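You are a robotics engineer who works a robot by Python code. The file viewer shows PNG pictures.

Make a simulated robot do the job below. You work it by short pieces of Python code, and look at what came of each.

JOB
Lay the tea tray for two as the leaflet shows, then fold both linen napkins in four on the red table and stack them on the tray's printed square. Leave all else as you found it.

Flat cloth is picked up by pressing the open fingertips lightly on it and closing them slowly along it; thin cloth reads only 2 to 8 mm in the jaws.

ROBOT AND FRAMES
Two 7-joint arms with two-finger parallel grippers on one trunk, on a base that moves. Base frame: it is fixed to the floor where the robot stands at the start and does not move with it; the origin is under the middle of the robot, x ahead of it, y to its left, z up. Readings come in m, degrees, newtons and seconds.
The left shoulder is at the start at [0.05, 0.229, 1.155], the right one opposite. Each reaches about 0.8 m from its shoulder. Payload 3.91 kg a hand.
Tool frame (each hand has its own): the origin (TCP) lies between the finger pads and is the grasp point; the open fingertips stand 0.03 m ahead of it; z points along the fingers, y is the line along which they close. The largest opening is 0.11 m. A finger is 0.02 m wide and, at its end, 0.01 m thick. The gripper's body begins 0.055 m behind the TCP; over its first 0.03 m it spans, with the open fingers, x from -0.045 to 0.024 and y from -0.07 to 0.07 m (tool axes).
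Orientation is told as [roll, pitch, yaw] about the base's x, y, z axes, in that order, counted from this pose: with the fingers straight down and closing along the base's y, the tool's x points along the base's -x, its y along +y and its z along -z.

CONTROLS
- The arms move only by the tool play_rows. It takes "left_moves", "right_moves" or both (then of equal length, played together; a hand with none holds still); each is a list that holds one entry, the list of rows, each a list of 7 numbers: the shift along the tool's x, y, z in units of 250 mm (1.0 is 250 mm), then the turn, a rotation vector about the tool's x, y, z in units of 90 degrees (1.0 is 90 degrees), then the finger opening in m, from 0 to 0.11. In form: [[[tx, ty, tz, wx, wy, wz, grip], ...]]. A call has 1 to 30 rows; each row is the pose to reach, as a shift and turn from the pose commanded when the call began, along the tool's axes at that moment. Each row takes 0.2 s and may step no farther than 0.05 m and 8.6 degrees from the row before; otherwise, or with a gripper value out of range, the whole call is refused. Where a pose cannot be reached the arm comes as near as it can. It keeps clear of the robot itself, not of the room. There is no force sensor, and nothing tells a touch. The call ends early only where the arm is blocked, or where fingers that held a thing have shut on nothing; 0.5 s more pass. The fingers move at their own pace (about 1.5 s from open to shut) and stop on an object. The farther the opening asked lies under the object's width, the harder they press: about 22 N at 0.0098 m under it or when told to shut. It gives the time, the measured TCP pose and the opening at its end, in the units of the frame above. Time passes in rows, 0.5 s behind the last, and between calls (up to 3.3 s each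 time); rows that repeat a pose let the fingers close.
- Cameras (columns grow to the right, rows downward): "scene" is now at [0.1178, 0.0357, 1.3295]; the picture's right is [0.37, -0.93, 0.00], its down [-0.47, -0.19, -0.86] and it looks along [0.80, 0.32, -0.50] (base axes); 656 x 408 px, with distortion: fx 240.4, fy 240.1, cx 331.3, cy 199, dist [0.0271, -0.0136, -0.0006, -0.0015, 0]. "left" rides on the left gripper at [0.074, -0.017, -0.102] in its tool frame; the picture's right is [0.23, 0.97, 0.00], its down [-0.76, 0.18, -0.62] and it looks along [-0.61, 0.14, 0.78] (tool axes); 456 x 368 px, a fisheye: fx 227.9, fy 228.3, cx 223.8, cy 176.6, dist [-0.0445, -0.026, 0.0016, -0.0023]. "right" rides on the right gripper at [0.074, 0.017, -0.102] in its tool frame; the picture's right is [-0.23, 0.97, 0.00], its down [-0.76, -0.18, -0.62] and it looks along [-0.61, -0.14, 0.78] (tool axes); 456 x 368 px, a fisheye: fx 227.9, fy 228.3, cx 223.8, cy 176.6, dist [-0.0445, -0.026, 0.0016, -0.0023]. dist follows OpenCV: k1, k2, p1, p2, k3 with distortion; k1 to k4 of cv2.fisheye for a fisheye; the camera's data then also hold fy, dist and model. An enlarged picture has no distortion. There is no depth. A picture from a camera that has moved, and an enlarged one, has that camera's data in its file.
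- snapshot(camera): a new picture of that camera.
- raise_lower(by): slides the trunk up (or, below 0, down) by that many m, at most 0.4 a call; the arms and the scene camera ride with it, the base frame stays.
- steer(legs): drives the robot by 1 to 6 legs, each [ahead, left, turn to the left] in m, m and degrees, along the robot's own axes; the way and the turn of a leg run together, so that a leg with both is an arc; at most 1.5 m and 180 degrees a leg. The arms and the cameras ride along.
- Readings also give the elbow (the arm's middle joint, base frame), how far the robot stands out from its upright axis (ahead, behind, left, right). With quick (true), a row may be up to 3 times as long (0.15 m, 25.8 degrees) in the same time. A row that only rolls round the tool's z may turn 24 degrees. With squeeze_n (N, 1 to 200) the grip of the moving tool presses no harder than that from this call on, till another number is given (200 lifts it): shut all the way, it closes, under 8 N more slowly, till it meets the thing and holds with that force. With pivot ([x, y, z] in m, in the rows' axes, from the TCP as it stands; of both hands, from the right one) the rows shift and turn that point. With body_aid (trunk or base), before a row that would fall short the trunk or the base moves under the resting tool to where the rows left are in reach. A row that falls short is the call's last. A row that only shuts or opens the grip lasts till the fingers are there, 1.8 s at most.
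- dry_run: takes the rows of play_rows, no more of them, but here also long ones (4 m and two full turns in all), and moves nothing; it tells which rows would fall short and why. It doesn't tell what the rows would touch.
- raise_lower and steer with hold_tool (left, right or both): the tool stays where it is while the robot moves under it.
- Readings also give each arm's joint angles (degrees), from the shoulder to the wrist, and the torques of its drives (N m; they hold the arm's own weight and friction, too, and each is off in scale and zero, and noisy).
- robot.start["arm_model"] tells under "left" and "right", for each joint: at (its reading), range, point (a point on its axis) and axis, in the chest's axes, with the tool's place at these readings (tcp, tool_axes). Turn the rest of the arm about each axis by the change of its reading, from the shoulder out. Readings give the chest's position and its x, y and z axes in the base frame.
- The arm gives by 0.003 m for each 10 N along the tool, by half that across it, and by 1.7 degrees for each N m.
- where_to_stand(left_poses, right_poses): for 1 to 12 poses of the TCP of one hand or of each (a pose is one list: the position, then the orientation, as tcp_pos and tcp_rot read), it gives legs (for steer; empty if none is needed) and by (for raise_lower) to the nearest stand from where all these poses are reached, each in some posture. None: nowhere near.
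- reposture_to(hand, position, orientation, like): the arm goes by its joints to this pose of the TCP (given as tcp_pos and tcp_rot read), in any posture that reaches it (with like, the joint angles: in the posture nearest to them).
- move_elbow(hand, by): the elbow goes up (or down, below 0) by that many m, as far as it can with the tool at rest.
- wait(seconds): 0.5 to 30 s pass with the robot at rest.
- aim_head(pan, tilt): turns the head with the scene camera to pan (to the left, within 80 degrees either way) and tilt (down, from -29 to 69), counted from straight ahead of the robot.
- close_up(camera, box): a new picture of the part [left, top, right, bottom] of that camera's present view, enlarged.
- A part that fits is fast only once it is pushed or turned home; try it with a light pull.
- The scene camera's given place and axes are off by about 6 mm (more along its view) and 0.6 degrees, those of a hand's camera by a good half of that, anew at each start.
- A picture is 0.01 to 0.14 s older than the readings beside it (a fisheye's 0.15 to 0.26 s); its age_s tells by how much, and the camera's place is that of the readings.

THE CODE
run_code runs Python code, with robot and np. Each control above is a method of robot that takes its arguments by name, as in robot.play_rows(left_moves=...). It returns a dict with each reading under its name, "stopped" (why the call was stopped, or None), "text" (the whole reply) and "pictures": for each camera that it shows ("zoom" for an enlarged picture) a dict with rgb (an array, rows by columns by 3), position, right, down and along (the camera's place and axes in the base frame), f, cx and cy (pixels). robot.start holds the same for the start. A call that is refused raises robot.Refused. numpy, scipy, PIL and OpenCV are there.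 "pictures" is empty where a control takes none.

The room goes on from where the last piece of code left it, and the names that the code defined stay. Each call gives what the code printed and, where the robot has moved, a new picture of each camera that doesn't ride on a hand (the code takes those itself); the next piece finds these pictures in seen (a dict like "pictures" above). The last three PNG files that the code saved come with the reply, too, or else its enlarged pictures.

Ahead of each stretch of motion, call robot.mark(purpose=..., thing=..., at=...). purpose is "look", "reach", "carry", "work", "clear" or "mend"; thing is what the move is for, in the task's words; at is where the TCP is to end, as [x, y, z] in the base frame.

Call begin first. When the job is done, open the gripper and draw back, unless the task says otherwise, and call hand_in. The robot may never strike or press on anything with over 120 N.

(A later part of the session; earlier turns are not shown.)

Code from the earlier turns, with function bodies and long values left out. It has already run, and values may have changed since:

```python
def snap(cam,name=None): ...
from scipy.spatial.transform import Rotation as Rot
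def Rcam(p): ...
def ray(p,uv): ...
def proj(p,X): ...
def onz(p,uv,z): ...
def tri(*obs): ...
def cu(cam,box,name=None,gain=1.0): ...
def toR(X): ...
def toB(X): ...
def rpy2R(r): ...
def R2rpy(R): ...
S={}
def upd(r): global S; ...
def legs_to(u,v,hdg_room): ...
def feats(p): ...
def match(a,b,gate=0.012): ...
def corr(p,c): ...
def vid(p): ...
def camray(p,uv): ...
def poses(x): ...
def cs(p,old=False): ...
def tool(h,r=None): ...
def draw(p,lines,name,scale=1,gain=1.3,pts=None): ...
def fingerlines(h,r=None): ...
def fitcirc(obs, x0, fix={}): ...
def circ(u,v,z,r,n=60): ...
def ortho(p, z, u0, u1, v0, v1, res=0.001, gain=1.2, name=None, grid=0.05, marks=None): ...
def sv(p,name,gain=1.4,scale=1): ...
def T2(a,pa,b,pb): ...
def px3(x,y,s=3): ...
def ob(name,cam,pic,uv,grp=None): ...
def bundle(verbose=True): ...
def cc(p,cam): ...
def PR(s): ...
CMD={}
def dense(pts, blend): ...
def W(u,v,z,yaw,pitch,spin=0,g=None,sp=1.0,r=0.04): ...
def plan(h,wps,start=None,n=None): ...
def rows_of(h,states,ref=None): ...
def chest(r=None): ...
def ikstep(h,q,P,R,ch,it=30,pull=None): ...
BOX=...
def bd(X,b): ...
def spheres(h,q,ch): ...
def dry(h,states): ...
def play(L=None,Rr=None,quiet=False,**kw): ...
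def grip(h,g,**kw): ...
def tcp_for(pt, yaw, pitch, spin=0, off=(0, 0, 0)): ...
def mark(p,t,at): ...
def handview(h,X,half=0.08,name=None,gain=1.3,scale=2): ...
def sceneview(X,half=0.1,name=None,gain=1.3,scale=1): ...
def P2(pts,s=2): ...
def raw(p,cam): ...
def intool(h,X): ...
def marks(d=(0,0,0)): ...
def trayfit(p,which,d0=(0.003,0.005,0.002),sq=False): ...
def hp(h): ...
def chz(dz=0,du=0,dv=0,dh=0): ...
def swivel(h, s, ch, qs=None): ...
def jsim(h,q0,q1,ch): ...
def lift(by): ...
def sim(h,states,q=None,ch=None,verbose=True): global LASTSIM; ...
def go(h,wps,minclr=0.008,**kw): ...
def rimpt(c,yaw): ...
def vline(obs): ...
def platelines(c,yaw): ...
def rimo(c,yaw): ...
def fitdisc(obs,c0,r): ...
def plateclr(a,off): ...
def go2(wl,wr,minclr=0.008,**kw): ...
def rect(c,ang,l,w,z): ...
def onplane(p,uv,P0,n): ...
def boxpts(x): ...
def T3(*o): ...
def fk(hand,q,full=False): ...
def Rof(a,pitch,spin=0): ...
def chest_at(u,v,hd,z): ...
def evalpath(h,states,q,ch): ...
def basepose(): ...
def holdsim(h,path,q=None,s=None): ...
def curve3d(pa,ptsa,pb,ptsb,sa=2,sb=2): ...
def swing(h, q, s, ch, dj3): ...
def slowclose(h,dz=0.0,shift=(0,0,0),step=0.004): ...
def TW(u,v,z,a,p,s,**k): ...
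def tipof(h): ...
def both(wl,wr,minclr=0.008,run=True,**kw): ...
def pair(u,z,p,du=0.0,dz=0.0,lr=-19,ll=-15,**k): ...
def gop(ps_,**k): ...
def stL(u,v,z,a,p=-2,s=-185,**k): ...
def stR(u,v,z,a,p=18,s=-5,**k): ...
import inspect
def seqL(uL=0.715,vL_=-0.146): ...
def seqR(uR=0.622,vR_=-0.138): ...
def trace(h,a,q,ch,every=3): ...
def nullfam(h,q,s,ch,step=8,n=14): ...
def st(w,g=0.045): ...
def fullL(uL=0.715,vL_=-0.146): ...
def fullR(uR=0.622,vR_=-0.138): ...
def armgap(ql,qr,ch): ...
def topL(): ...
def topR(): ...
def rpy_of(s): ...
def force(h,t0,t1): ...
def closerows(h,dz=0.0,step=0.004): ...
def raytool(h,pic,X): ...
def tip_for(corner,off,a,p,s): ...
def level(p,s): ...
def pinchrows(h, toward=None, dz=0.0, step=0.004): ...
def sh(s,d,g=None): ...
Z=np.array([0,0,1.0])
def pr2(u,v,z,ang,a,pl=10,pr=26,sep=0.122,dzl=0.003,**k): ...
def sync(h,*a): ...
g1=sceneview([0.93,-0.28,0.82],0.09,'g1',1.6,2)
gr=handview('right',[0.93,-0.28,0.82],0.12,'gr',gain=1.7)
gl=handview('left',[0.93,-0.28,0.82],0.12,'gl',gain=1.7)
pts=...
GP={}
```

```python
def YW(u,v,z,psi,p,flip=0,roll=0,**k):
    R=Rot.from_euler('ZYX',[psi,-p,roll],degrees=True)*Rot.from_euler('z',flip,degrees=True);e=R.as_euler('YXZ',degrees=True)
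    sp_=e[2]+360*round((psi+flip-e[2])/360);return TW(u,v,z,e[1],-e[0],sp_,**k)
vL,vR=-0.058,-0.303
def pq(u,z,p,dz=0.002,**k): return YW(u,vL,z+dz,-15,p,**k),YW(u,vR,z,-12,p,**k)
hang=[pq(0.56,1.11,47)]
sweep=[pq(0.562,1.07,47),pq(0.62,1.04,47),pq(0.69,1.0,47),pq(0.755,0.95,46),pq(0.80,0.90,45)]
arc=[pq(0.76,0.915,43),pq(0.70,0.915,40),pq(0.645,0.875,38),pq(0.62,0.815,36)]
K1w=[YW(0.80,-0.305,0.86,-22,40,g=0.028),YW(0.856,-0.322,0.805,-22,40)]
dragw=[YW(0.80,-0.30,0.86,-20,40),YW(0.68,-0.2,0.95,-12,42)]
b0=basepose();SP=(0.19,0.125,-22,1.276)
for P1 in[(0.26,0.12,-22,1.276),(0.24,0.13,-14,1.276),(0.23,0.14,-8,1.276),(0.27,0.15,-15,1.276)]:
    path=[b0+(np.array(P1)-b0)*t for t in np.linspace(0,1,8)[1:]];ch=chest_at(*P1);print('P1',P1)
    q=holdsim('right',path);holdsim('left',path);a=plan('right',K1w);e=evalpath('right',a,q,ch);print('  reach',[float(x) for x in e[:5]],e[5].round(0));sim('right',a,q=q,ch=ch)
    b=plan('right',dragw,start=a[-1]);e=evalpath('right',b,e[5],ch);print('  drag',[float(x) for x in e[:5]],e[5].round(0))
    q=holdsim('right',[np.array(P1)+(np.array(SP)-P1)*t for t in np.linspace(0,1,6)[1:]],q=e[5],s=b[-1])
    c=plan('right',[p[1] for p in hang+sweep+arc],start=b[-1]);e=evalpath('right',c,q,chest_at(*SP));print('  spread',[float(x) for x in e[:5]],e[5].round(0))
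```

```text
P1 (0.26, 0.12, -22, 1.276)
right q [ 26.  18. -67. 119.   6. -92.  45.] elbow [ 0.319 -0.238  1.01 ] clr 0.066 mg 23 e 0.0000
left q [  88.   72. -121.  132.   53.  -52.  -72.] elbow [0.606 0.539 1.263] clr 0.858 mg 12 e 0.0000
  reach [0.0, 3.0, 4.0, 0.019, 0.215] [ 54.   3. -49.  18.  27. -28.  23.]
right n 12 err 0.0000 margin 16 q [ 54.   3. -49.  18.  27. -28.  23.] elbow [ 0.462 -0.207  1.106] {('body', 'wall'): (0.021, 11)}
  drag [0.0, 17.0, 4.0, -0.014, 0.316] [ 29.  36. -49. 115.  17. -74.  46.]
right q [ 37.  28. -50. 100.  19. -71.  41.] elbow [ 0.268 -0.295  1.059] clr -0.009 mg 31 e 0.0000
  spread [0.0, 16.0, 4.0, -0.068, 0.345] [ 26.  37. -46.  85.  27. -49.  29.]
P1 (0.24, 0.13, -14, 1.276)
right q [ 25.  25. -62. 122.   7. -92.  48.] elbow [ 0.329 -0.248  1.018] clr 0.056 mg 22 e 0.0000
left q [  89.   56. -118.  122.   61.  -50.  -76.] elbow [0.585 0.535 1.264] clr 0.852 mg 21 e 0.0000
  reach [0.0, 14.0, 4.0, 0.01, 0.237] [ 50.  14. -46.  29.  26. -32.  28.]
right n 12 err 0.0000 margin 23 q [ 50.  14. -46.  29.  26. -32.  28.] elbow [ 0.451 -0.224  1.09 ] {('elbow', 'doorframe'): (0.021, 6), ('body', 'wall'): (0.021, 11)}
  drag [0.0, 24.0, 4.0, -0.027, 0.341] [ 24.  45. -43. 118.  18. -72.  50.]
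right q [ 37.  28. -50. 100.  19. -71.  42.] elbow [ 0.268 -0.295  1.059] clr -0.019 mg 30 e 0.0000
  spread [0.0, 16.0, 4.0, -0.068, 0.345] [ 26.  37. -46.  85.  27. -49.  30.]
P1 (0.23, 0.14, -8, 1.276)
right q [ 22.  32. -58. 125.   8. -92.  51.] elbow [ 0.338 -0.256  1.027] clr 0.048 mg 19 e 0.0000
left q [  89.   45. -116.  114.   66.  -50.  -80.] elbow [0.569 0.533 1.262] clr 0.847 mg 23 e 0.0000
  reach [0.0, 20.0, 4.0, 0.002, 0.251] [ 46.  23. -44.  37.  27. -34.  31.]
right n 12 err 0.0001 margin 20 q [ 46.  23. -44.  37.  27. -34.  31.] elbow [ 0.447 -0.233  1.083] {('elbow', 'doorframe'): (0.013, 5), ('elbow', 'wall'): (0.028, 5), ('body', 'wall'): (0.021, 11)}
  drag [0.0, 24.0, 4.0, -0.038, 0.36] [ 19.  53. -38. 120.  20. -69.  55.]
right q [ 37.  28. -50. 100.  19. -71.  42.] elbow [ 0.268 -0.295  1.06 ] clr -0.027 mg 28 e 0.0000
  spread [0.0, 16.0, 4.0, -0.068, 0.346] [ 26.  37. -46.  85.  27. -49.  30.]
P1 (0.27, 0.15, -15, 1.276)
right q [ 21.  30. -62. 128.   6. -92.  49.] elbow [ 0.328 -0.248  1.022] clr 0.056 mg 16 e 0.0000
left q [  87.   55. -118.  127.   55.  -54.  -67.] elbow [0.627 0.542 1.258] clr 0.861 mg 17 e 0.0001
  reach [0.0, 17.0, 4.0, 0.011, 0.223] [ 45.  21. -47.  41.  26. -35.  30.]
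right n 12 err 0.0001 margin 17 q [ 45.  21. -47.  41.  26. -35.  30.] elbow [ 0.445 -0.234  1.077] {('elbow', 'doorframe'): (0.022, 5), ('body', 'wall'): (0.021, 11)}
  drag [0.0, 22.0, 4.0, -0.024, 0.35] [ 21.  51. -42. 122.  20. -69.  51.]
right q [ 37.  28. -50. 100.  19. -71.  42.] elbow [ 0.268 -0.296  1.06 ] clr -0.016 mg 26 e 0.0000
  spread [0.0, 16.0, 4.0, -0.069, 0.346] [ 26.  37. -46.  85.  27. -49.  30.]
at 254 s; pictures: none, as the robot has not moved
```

```python
sP=st(K1w[0],0.028);aA=plan('right',K1w[1:],start=sP);aB=plan('right',dragw,start=aA[-1]);aC=plan('right',[p[1] for p in hang+sweep+arc],start=aB[-1]);AR=np.r_[aA,aB[::2],aC[::2],aC[-1:]]
sK2=st(YW(0.68,-0.12,0.805,-30,30));AL=plan('left',[p[0] for p in hang+sweep+arc],start=sK2);AL=np.r_[AL[::2],AL[-1:]]
for u_ in(0.21,0.24,0.27):
  for v_ in(0.10,0.14,0.18):
    for hd in(-22,-14,-6):
      for z_ in(1.276,):
        ch=chest_at(u_,v_,hd,z_);best=None
        for q in nullfam('right',[45,10,-40,40,26,-35,25],sP,ch,step=10,n=6):
            e=evalpath('right',AR,q,ch);sc=min(e[1]/300,e[3],e[4]-0.11,0.08)-e[0]*10
            if best is None or sc>best[0]: best=(sc,e[:5],q.round(0),e[5].round(0))
        if best[0]<0: continue
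        ql=ikstep('left',[85,30,-115,80,70,-45,60],*PR(sK2),ch,it=60)[0];eL=evalpath('left',AL,ql,ch)
        print((u_,v_,hd),'R %.3f'%best[0],[float(x) for x in best[1]],best[2],best[3],'L',[float(x) for x in eL[:4]])
```

```text
(0.21, 0.1, -6) R 0.007 [0.0, 2.0, 4.0, 0.021, 0.237] [ 24.  13.  -4.  73.   2. -59.  18.] [ -9.  18.   7. 104.  16. -60.   4.] L [0.0, 7.0, 2.0, 0.093]
(0.21, 0.14, -6) R 0.020 [0.0, 6.0, 4.0, 0.021, 0.265] [ 26.  17.  -3.  70.   7. -57.  15.] [ -9.  24.   8. 100.  23. -57.   3.] L [0.0, 1.0, 2.0, 0.093]
(0.24, 0.1, -14) R 0.007 [0.0, 2.0, 4.0, 0.018, 0.266] [ 28.  14. -18.  73.   5. -59.  24.] [ -6.  26.  -8. 103.  17. -58.  13.] L [0.0, 8.0, 6.0, 0.093]
(0.24, 0.14, -14) R 0.020 [0.0, 6.0, 4.0, 0.021, 0.293] [ 29.  17. -17.  69.  10. -56.  21.] [ -4.  33.  -8.  99.  24. -54.  12.] L [0.0, 9.0, 2.0, 0.093]
(0.24, 0.14, -6) R 0.003 [0.0, 1.0, 4.0, 0.009, 0.319] [ 21.  26. -11.  78.  13. -58.  25.] [-16.  39.  -1. 104.  25. -50.  20.] L [0.0, 2.0, 2.0, 0.093]
(0.24, 0.18, -6) R 0.021 [0.0, 7.0, 4.0, 0.021, 0.339] [ 22.  30. -11.  73.  18. -55.  21.] [-16.  46.  -1.  99.  33. -45.  19.] L [0.1, 1.0, 2.0, 0.093]
(0.27, 0.1, -22) R 0.010 [0.0, 3.0, 4.0, 0.021, 0.243] [ 29.   8. -22.  72.   4. -58.  21.] [ -2.  23. -14. 103.  17. -59.   9.] L [0.0, 3.0, 6.0, 0.06]
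(0.27, 0.14, -22) R 0.021 [0.0, 7.0, 4.0, 0.021, 0.271] [ 31.  11. -21.  68.   9. -56.  18.] [  0.  28. -13.  99.  24. -56.   6.] L [0.0, 2.0, 6.0, 0.06]
(0.27, 0.14, -14) R 0.007 [0.0, 2.0, 4.0, 0.021, 0.297] [ 24.  20. -16.  77.  11. -58.  21.] [-10.  35.  -6. 104.  25. -52.  14.] L [0.0, 6.0, 6.0, 0.086]
(0.27, 0.18, -14) R 0.021 [0.0, 7.0, 4.0, 0.021, 0.32] [ 26.  23. -15.  73.  16. -55.  17.] [ -9.  41.  -6.  99.  32. -48.  12.] L [0.0, 1.0, 2.0, 0.093]
(0.27, 0.18, -6) R 0.010 [0.0, 3.0, 4.0, 0.015, 0.337] [ 16.  32.  -9.  81.  19. -56.  23.] [-24.  48.   2. 103.  32. -42.  22.] L [0.155, 0.0, 2.0, 0.093]
at 254 s; pictures: none, as the robot has not moved
```

```python
for ph in(33,40):
  hang=[pq(0.57,1.10,ph)];sweep=[pq(0.57,1.07,ph),pq(0.62,1.04,ph+3),pq(0.69,1.0,44),pq(0.755,0.95,46),pq(0.80,0.90,45)]
  aC=plan('right',[p[1] for p in hang+sweep+arc],start=aB[-1]);AR=np.r_[aA,aB[::2],aC[::2],aC[-1:]];AL=plan('left',[p[0] for p in hang+sweep+arc],start=sK2);AL=np.r_[AL[::2],AL[-1:]]
  for P1 in[(0.24,0.13,-15,1.276),(0.25,0.13,-19,1.276),(0.23,0.12,-14,1.276)]:
    ch=chest_at(*P1);best=None
    for q in nullfam('right',[45,10,-40,40,26,-35,25],sP,ch,step=6,n=8):
        e=evalpath('right',AR,q,ch);sc=min(e[1]/300,e[3],e[4]-0.11,0.08)-e[0]*10
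        if best is None or sc>best[0]: best=(sc,e[:5],q.round(0),e[5].round(0))
    ql=ikstep('left',[85,30,-115,80,70,-45,60],*PR(sK2),ch,it=60)[0];eL=evalpath('left',AL,ql,ch)
    print(ph,P1,'R %.3f'%best[0],[float(x) for x in best[1]],best[2],best[3],'L',[float(x) for x in eL[:4]],ql.round(0))
P1=(0.24,0.13,-15,1.276);ch=chest_at(*P1)
trace('left',AL,ikstep('left',[85,30,-115,80,70,-45,60],*PR(sK2),ch,it=60)[0],ch,every=2)
```

```text
33 (0.24, 0.13, -15, 1.276) R 0.020 [0.0, 6.0, 6.0, 0.021, 0.263] [ 29.  13. -14.  69.   6. -57.  18.] [ -4.  23.  -3. 100.  21. -58.   4.] L [0.0, 13.0, 2.0, 0.092] [  67.  -11. -118.   61.   44.  -52.   86.]
33 (0.25, 0.13, -19, 1.276) R 0.007 [0.0, 2.0, 4.0, 0.013, 0.282] [ 32.  13. -22.  67.   9. -56.  21.] [ -0.  28. -12.  99.  22. -56.   9.] L [0.0, 17.0, 2.0, 0.086] [  68.   -7. -118.   68.   42.  -55.   92.]
33 (0.23, 0.12, -14, 1.276) R 0.017 [0.0, 5.0, 6.0, 0.021, 0.259] [ 30.  12. -14.  68.   5. -57.  19.] [ -4.  22.  -3. 100.  19. -59.   5.] L [0.0, 13.0, 2.0, 0.092] [  68.  -11. -118.   61.   45.  -51.   85.]
40 (0.24, 0.13, -15, 1.276) R 0.021 [0.0, 9.0, 4.0, 0.021, 0.263] [ 29.  13. -14.  69.   6. -57.  18.] [ -4.  24.  -3. 100.  21. -58.   5.] L [0.0, 13.0, 2.0, 0.092] [  67.  -11. -118.   61.   44.  -52.   86.]
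40 (0.25, 0.13, -19, 1.276) R 0.007 [0.0, 2.0, 4.0, 0.02, 0.282] [ 32.  13. -22.  67.   9. -56.  21.] [  0.  29. -13.  99.  22. -56.  10.] L [0.0, 14.0, 6.0, 0.086] [  68.   -7. -118.   68.   42.  -55.   92.]
40 (0.23, 0.12, -14, 1.276) R 0.021 [0.0, 8.0, 4.0, 0.021, 0.259] [ 30.  12. -14.  68.   5. -57.  19.] [ -4.  23.  -4. 100.  19. -58.   6.] L [0.0, 13.0, 2.0, 0.092] [  68.  -11. -118.   61.   45.  -51.   85.]
0 [  0.66  -0.11   0.84 -14.3   27.02 -26.01] [  69.  -10. -118.   65.   44.  -54.   88.] elb [0.597 0.196 1.157] chest [ 0.328  0.156 -0.119] 0.0000
2 [  0.6   -0.08   0.99 -11.78  33.41 -18.34] [  84.   -5. -109.   98.   46.  -82.  107.] elb [0.63  0.215 1.239] chest [ 0.355  0.183 -0.037] 0.0000
4 [  0.58  -0.05   1.08  -9.93  40.81 -11.29] [  92.   -5. -102.  111.   50.  -97.  117.] elb [0.633 0.216 1.282] chest [0.357 0.185 0.006] 0.0000
6 [  0.73  -0.05   0.97 -10.67  44.66 -10.61] [  83.    2. -115.   87.   35.  -71.  107.] elb [0.643 0.252 1.232] chest [ 0.357  0.222 -0.044] 0.0000
8 [  0.64  -0.05   0.91  -9.29  37.65 -11.82] [  76.   -3. -117.   91.   35.  -77.  113.] elb [0.626 0.23  1.192] chest [ 0.347  0.197 -0.084] 0.0000
10 [  0.6   -0.05   0.84  -8.75  35.06 -12.23] [  67.   -7. -121.   83.   31.  -74.  117.] elb [0.6   0.213 1.146] chest [ 0.327  0.174 -0.13 ] 0.0000
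at 254 s; pictures: none, as the robot has not moved
```

```python
mark('reach','grey linen napkin',K1w[1]['s'])
b0=basepose();path=[b0+(np.array(P1)-b0)*t for t in np.linspace(0,1,8)[1:]]
print([round(min(bd(x,BOX[b])-(0.076 if n=='elbow' else rad) for n,x,rad in spheres('right',S['right_joint angles'],chest_at(*bb)) for b in('wall','doorframe')),3) for bb in path])
r=upd(robot.steer(legs=legs_to(*P1[:3]),hold_tool='right'))
for h in('left','right'): sync(h)
print(basepose(),CMD)
g3=sceneview([0.90,-0.28,0.82],0.09,'g3',1.6,2)
qT=ikstep('right',[29,13,-14,69,6,-57,18],*PR(sP),chest())[0];print(qT.round(0));jsim('right',S['right_joint angles'],qT,chest())
print(toR(onz(g3,px3(0,0,2),0.8)))
```

```text
[np.float64(0.131), np.float64(0.111), np.float64(0.092), np.float64(0.076), np.float64(0.06), np.float64(0.045), np.float64(0.031)]
[  0.2408   0.1343 -14.7118   1.2763] {'left': array([   0.6827,    0.2057,    0.9588,  -11.3853,   15.3365, -150.3575,
          0.03  ]), 'right': array([ 0.5958, -0.0142,  0.9349, -2.8117, 32.2101,  5.2728,  0.03  ])}
[ 29.  14. -13.  69.   7. -56.  18.]
    [ 0.6  -0.01  0.93] [ 0.53 -0.05 -0.85] [ 0.33 -0.24  1.02]
    [ 0.66 -0.06  0.93] [ 0.58 -0.1  -0.81] [ 0.34 -0.24  1.02]
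    [ 0.72 -0.11  0.93] [ 0.6  -0.15 -0.78] [ 0.35 -0.23  1.02]
    [ 0.76 -0.18  0.93] [ 0.61 -0.19 -0.77] [ 0.36 -0.22  1.02]
    [ 0.78 -0.24  0.91] [ 0.61 -0.22 -0.76] [ 0.36 -0.21  1.02]
    [ 0.78 -0.3   0.88] [ 0.6  -0.24 -0.77] [ 0.37 -0.21  1.02]
dev 0.055 {('tcp', 'table'): (0.016, np.float64(1.0)), ('tcp', 'wall'): (0.027, np.float64(1.0)), ('body', 'wall'): (0.038, np.float64(1.0)), ('housing', 'wall'): (0.047, np.float64(1.0))}
[ 1.0988 -0.1986  0.8   ]
at 257 s; pictures: scene, g3.png
```

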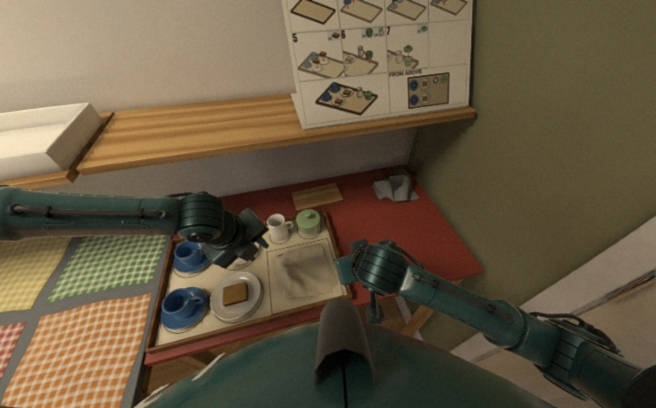

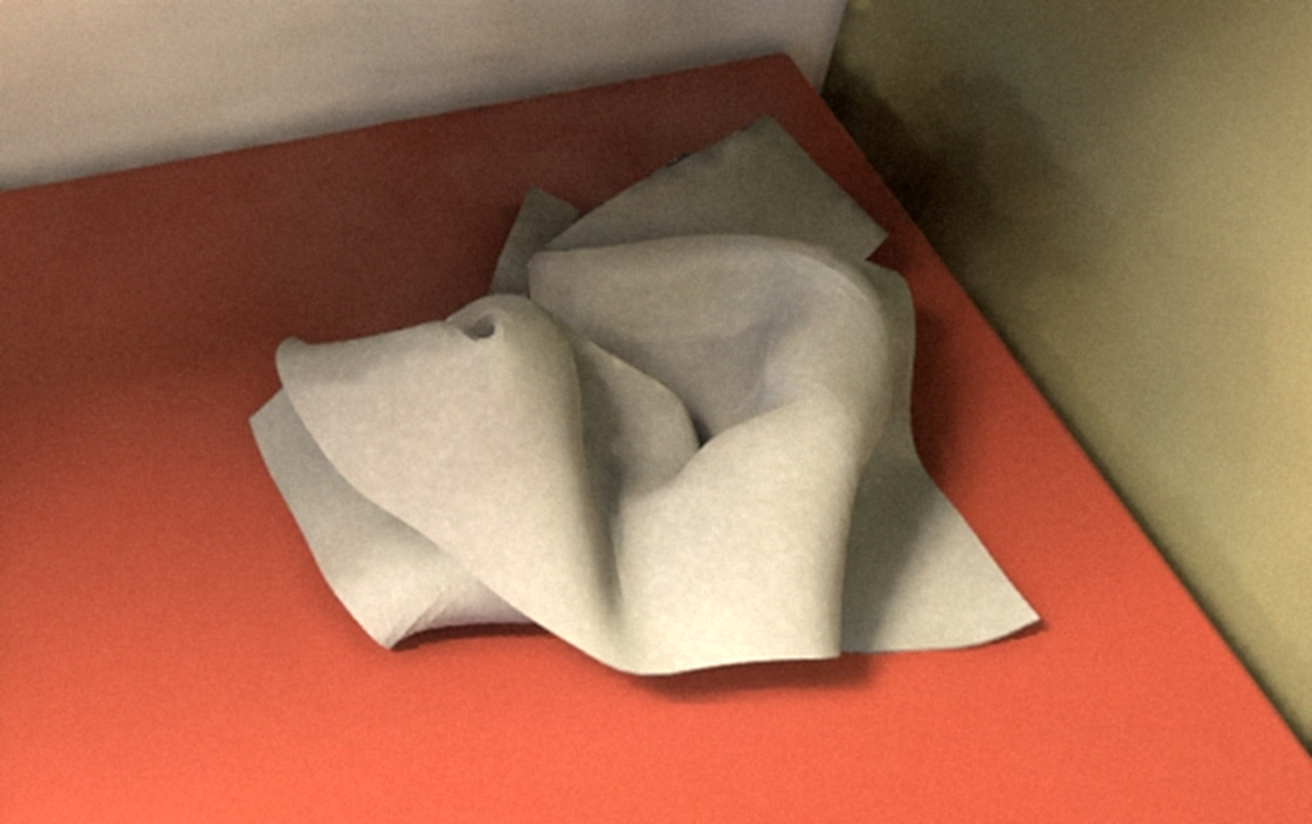

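```python
pos,ori=rpy_of(sP)
r=upd(robot.reposture_to(hand='right',position=pos,orientation=ori,like=[float(x) for x in qT]))
sync('right');print(CMD['right'],S['right_joint angles'],toR(S['right_elbow']),tipof('right'))
pr=handview('right',[0.86,-0.31,0.805],0.07,'hr',gain=1.6)
ortho(pr,0.798,0.81,0.92,-0.39,-0.26,0.00015,name='o1',gain=1.6,grid=0.01)
ortho(g3,0.798,0.81,0.92,-0.39,-0.26,0.00015,name='o2',gain=1.5,grid=0.01)
```

```text
[  0.7824  -0.2983   0.8828 -14.0288  37.8524 -17.2048   0.03  ] [28.9, 13.3, -13.2, 68.8, 6.7, -56.5, 17.4] [ 0.3725 -0.2066  1.0211] [ 0.8002 -0.3056  0.8598]
at 260 s; pictures: scene, hr.png, o1.png, o2.png
```

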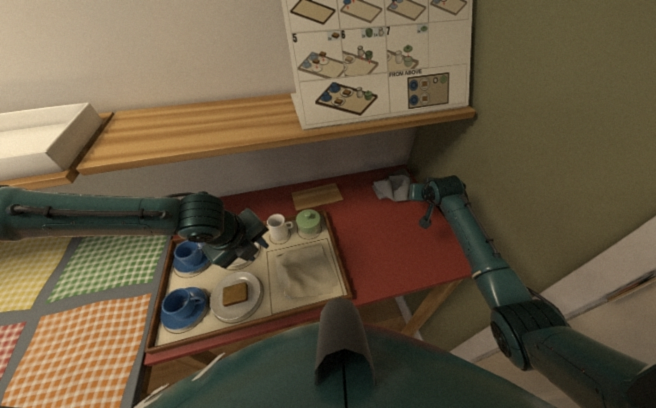

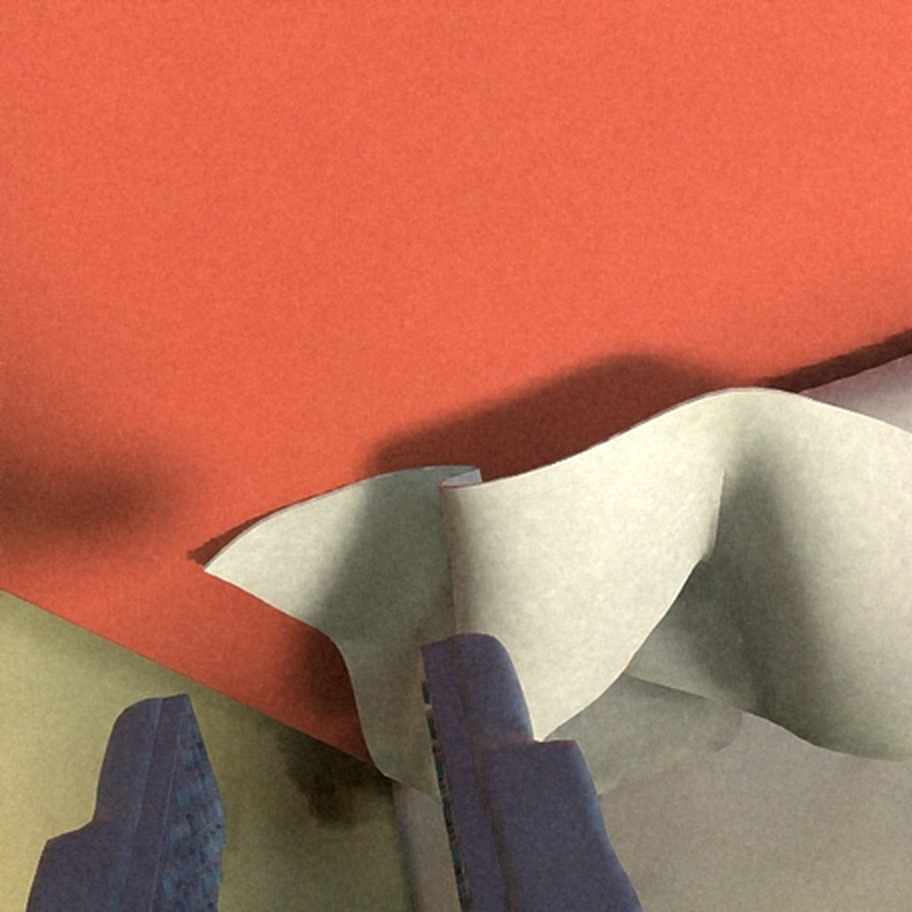

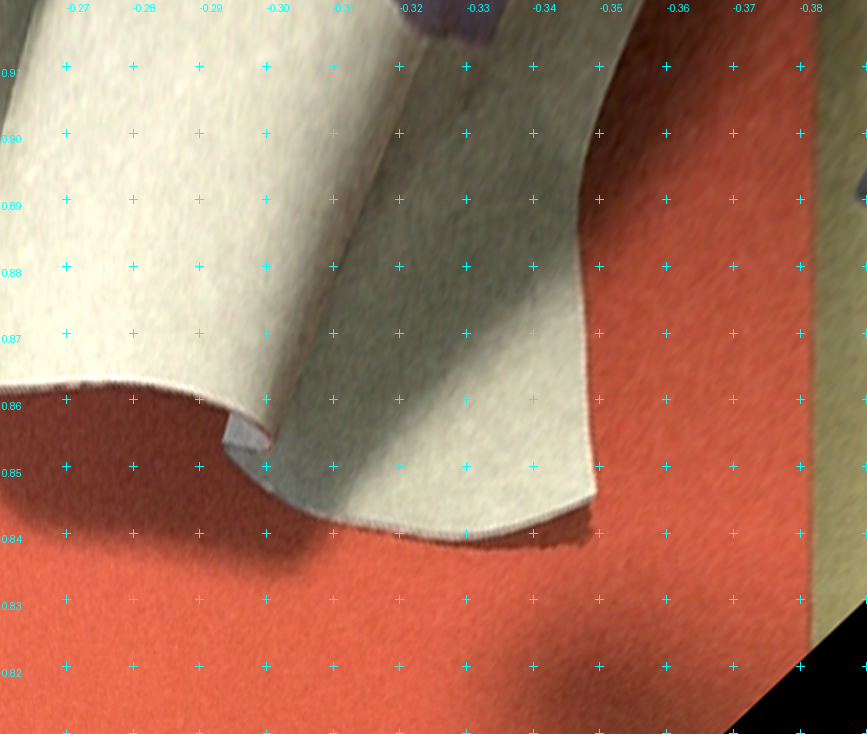

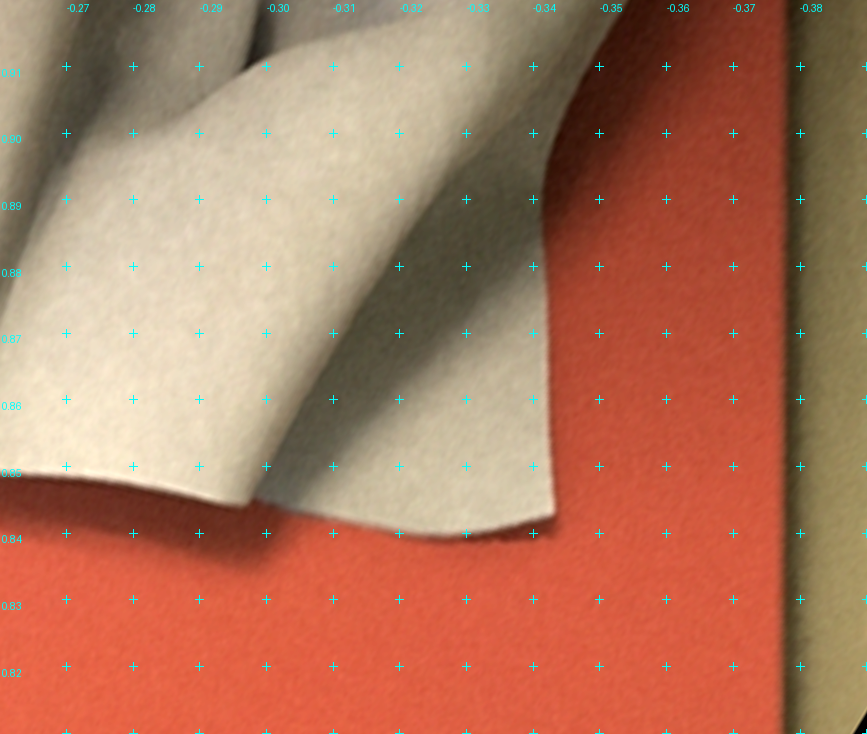

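```python
def YC(c,psi,p,off=(0.0105,0,0),flip=0,roll=0,**k):
    w=YW(0,0,0,psi,p,flip,roll);t=tip_for(c,off,*w['s'][3:6]);return YW(*t,psi,p,flip,roll,**k)
cK=np.array([0.8505,-0.3325,0.7975])
w=[YC(cK+[-0.006,0.002,0.016],-25,40,g=0.024,r=0.008,sp=0.6),YC(cK,-25,40,sp=0.25)]
go('right',w)
P,R=tool('right');print([toR(P+R@[0.0105,y_,0.03]).round(4) for y_ in(0.012,-0.012)],S['right_joint torques'])
pr=handview('right',tipof('right'),0.035,'hr',gain=1.8)
z=sceneview([0.85,-0.33,0.82],0.06,'z1',1.6,2)
```

```text
right n 6 err 0.0001 margin 14 q [ 52.   6. -14.  16.   5. -29.  16.] elbow [ 0.472 -0.192  1.103] {('body', 'wall'): (0.01, 5), ('housing', 'wall'): (0.02, 5)}
right tcp [ 0.8408 -0.3266  0.8292] err [0.0005 0.0012 0.002 ] 0.3 w 0.0243 elb [ 0.47  -0.192  1.101] [51.7, 6.1, -14.1, 17.5, 4.7, -29.3, 16.3]
[array([ 0.8561, -0.3205,  0.7995]), array([ 0.846 , -0.3423,  0.7995])] [9.88, 0.31, -0.57, 6.73, -0.08, 0.37, 0.1]
at 261 s; pictures: scene, hr.png, z1.png
```

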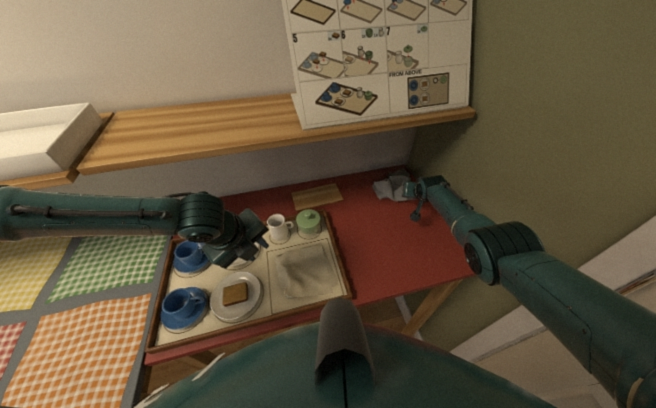

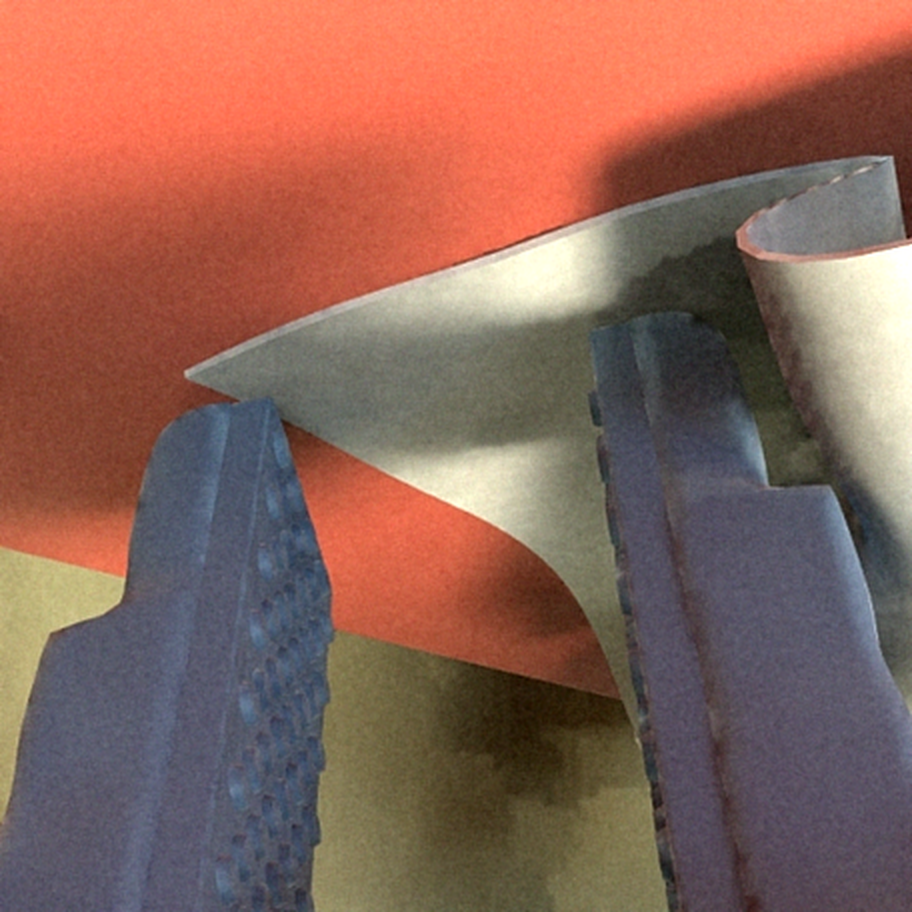

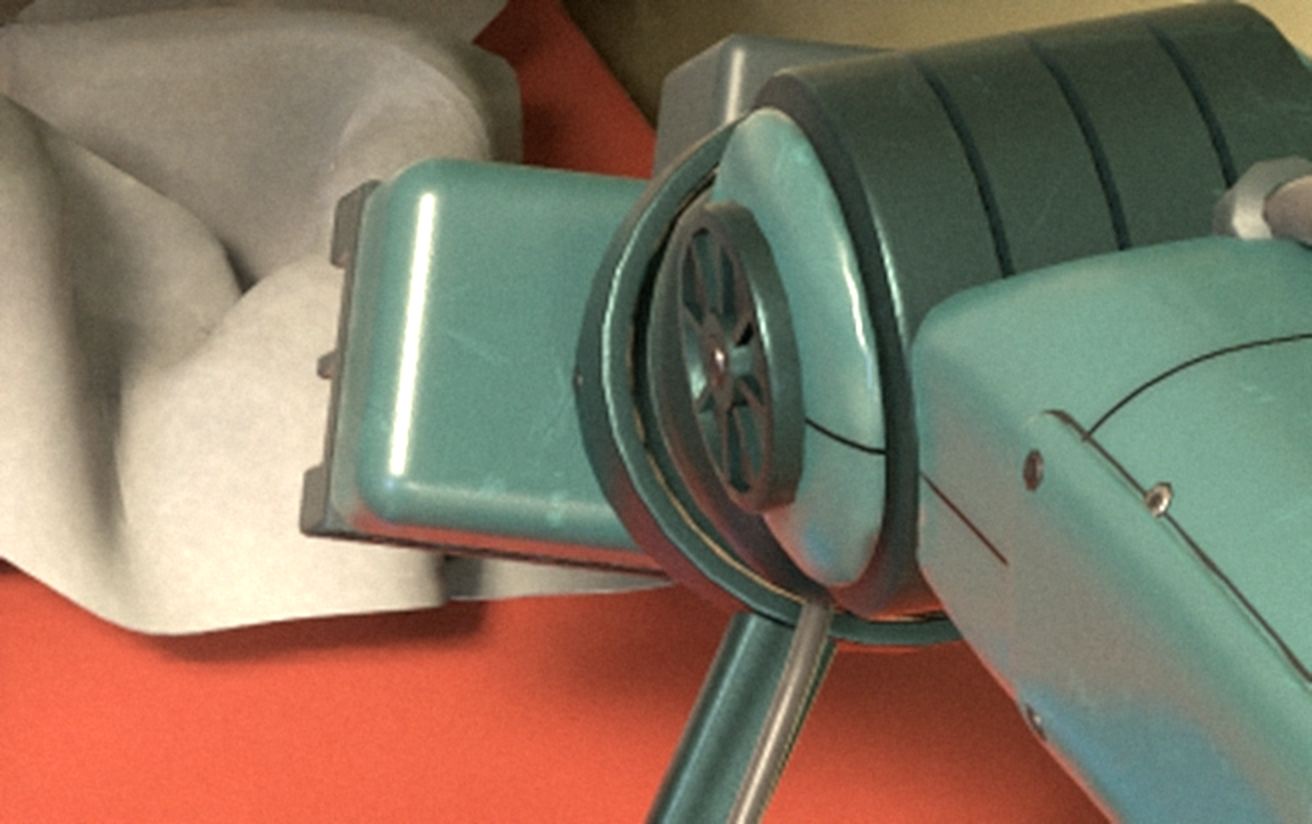

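```python
mark('work','grey linen napkin',CMD['right'])
rows=pinchrows('right',[0,1,0],dz=-0.0005);print(len(rows))
play(Rr=rows)
pr=handview('right',tipof('right'),0.035,'hr',gain=1.8)
```

```text
4
right tcp [ 0.8455 -0.3182  0.829 ] err [0.0009 0.0005 0.0023] 0.3 w 0.0 elb [ 0.478 -0.186  1.109] [53.6, 4.8, -14.6, 13.8, 3.5, -27.7, 17.6]
at 263 s; pictures: scene, hr.png
```

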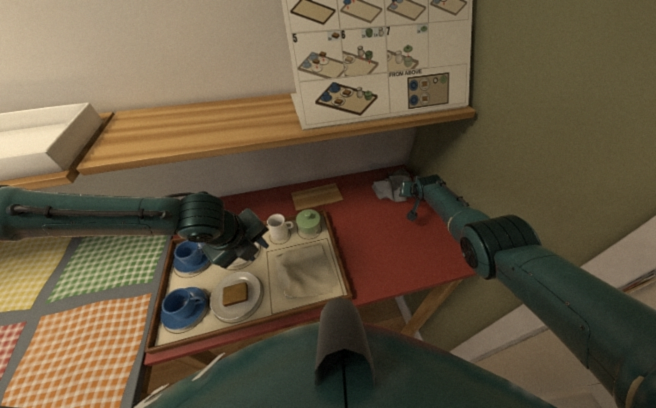

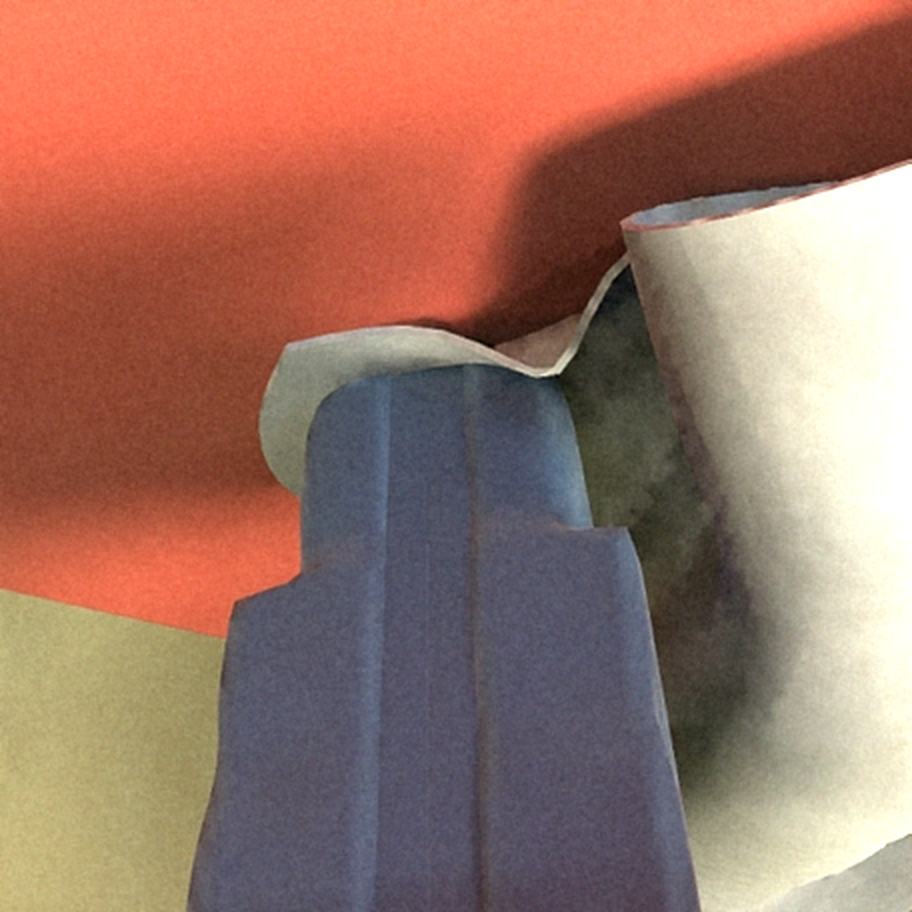

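```python
mark('mend','grey linen napkin',[0.835,-0.32,0.84])
go('right',[YC([0.850,-0.322,0.812],-25,38,g=0.0,r=0.005,sp=0.5),YC([0.838,-0.322,0.818],-22,36,g=0.038,sp=0.5)])
pr=handview('right',[0.85,-0.325,0.80],0.05,'hr',gain=1.8)
ortho(pr,0.799,0.81,0.92,-0.39,-0.26,0.00015,name='o1',gain=1.7,grid=0.01)
```

```text
right n 3 err 0.0001 margin 20 q [ 45.   9. -13.  36.   9. -44.  11.] elbow [ 0.444 -0.2    1.074] {('body', 'wall'): (0.015, 2), ('housing', 'wall'): (0.024, 2)}
right tcp [ 0.8295 -0.3177  0.8486] err [-0.0001  0.0009  0.0002] 0.4 w 0.0377 elb [ 0.443 -0.2    1.072] [44.8, 8.8, -13.0, 36.4, 9.6, -44.4, 10.6]
at 264 s; pictures: scene, hr.png, o1.png
```

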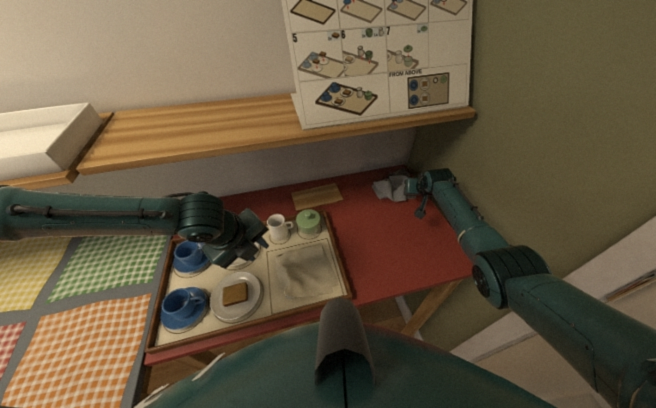

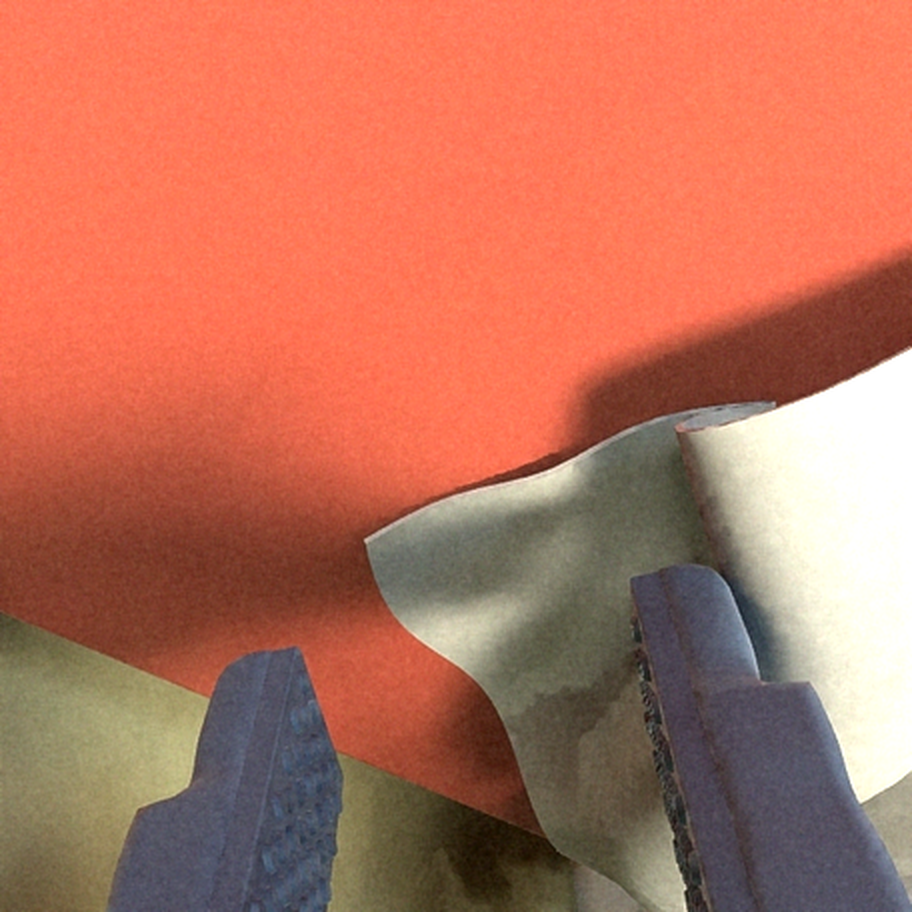

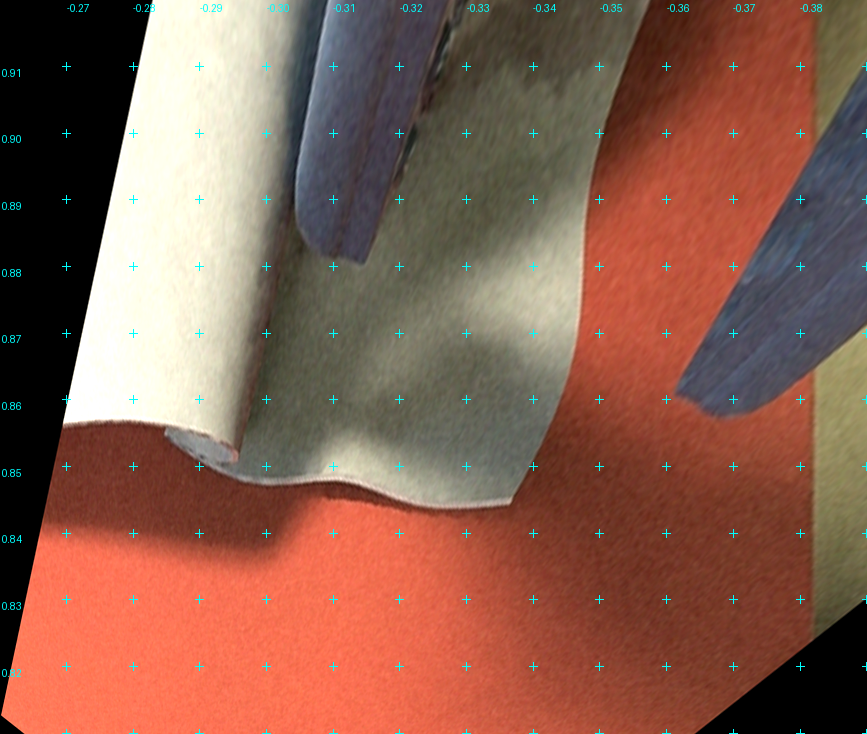

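```python
cK=np.array([0.8505,-0.3175,0.7975])
w=[YC(cK+[-0.012,0.001,0.006],-9,40,g=0.034,r=0.004,sp=0.5),YC(cK+[0,0,0.004],-9,40,sp=0.3,r=0.002),YC(cK,-9,40,sp=0.25)]
go('right',w)
P,R=tool('right');print([toR(P+R@[0.0105,y_,0.03]).round(4) for y_ in(0.017,-0.017)],S['right_joint torques'])
pr=handview('right',tipof('right'),0.035,'hr',gain=1.8)
```

```text
right n 6 err 0.0001 margin 19 q [ 50.   9. -13.  21.  28. -31. -17.] elbow [ 0.459 -0.204  1.092] {('body', 'wall'): (0.013, 5), ('housing', 'wall'): (0.018, 5)}
right tcp [ 0.8397 -0.3154  0.8288] err [0.0003 0.0004 0.0016] 0.4 w 0.035 elb [ 0.458 -0.203  1.092] [49.4, 8.7, -12.3, 21.5, 28.4, -31.1, -18.1]
[array([ 0.8536, -0.3003,  0.7992]), array([ 0.8484, -0.3339,  0.7991])] [9.36, 0.66, -0.17, 6.52, 0.09, 0.23, 0.12]
at 265 s; pictures: scene, hr.png
```

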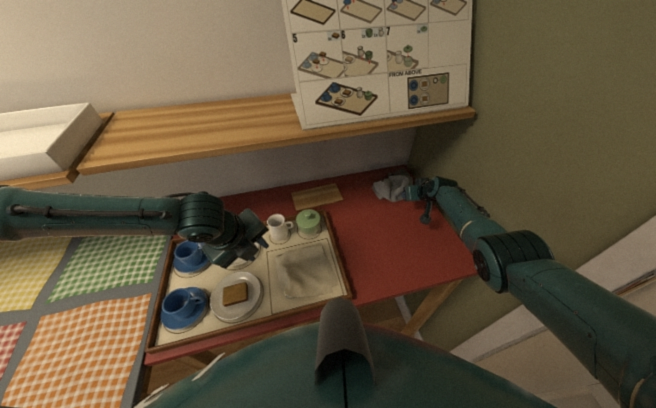

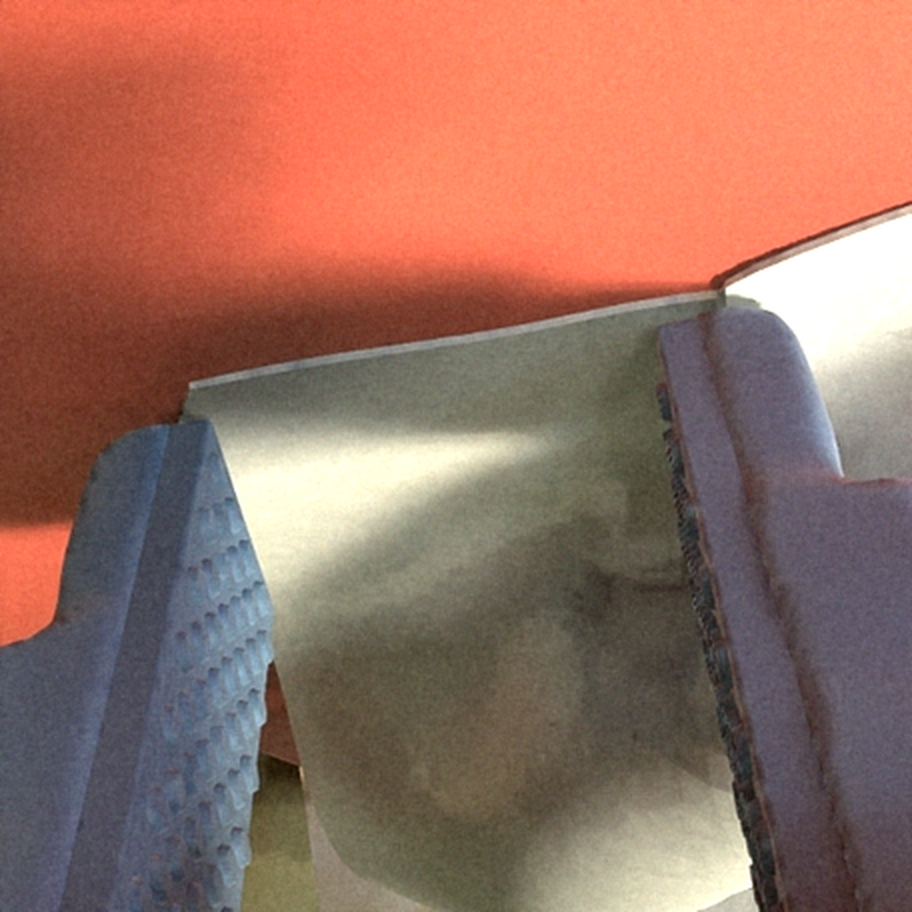

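```python
mark('work','grey linen napkin',CMD['right'])
s0=CMD['right'].copy()
rows=[sh(s0,Z*(-0.001+0.0002*(i%2)),g) for i,g in enumerate([0.034,0.0305,0.027,0.0235,0.020,0.0165])]
play(Rr=rows)
pr=handview('right',tipof('right'),0.035,'hr',gain=1.8)
```

```text
right tcp [ 0.8408 -0.3151  0.8287] err [0.0014 0.0007 0.0023] 0.3 w 0.0165 elb [ 0.461 -0.203  1.094] [50.0, 8.5, -12.3, 20.5, 28.3, -30.8, -18.0]
at 268 s; pictures: scene, hr.png
```

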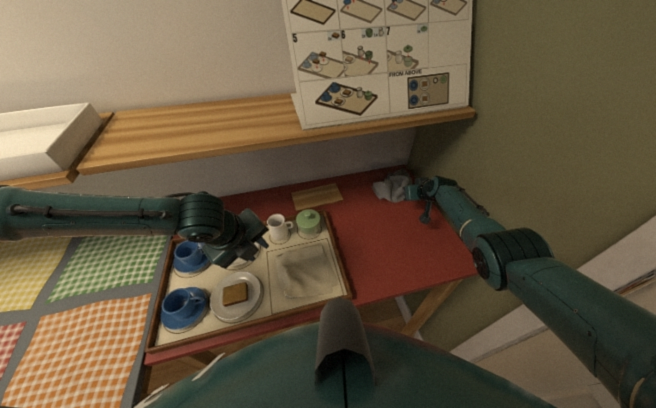

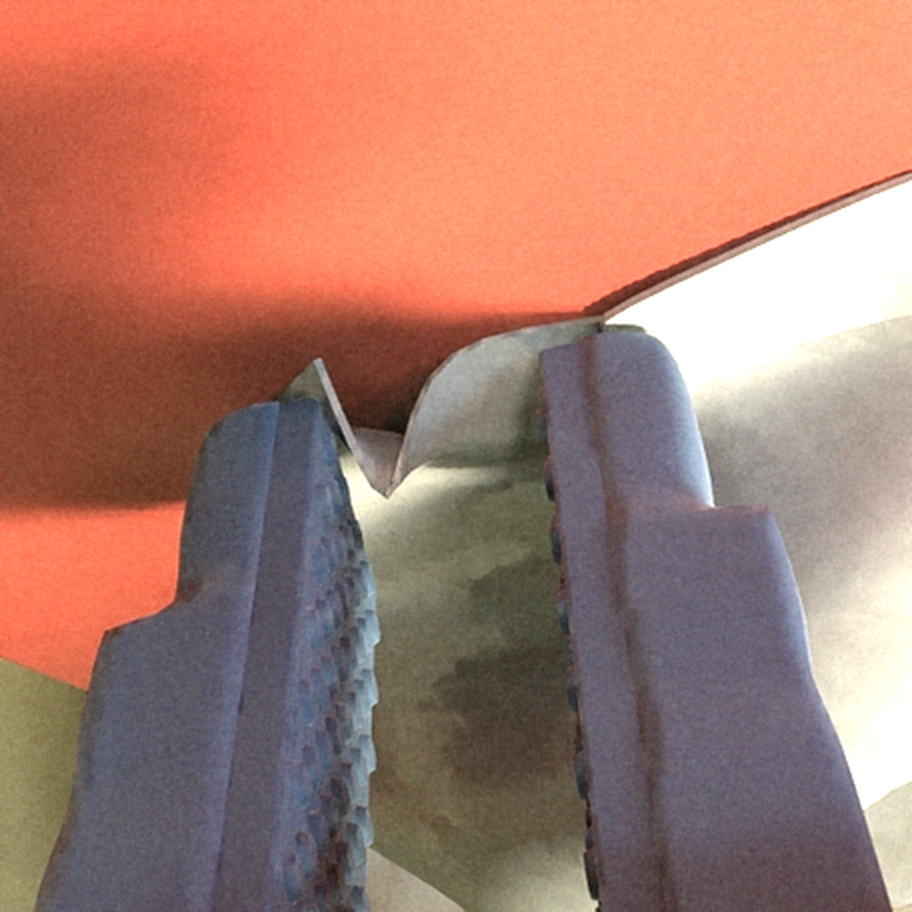

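```python
play(Rr=[sh(s0,Z*-0.0008,0.0128),sh(s0,Z*-0.0004,0.0)])
pr=handview('right',tipof('right'),0.035,'hr',gain=1.8)
```

```text
right tcp [ 0.8401 -0.3154  0.8288] err [0.0007 0.0003 0.002 ] 0.4 w 0.0027 elb [ 0.459 -0.204  1.094] [49.9, 8.6, -12.3, 20.8, 28.6, -31.2, -18.6]
at 274 s; pictures: scene, hr.png
```

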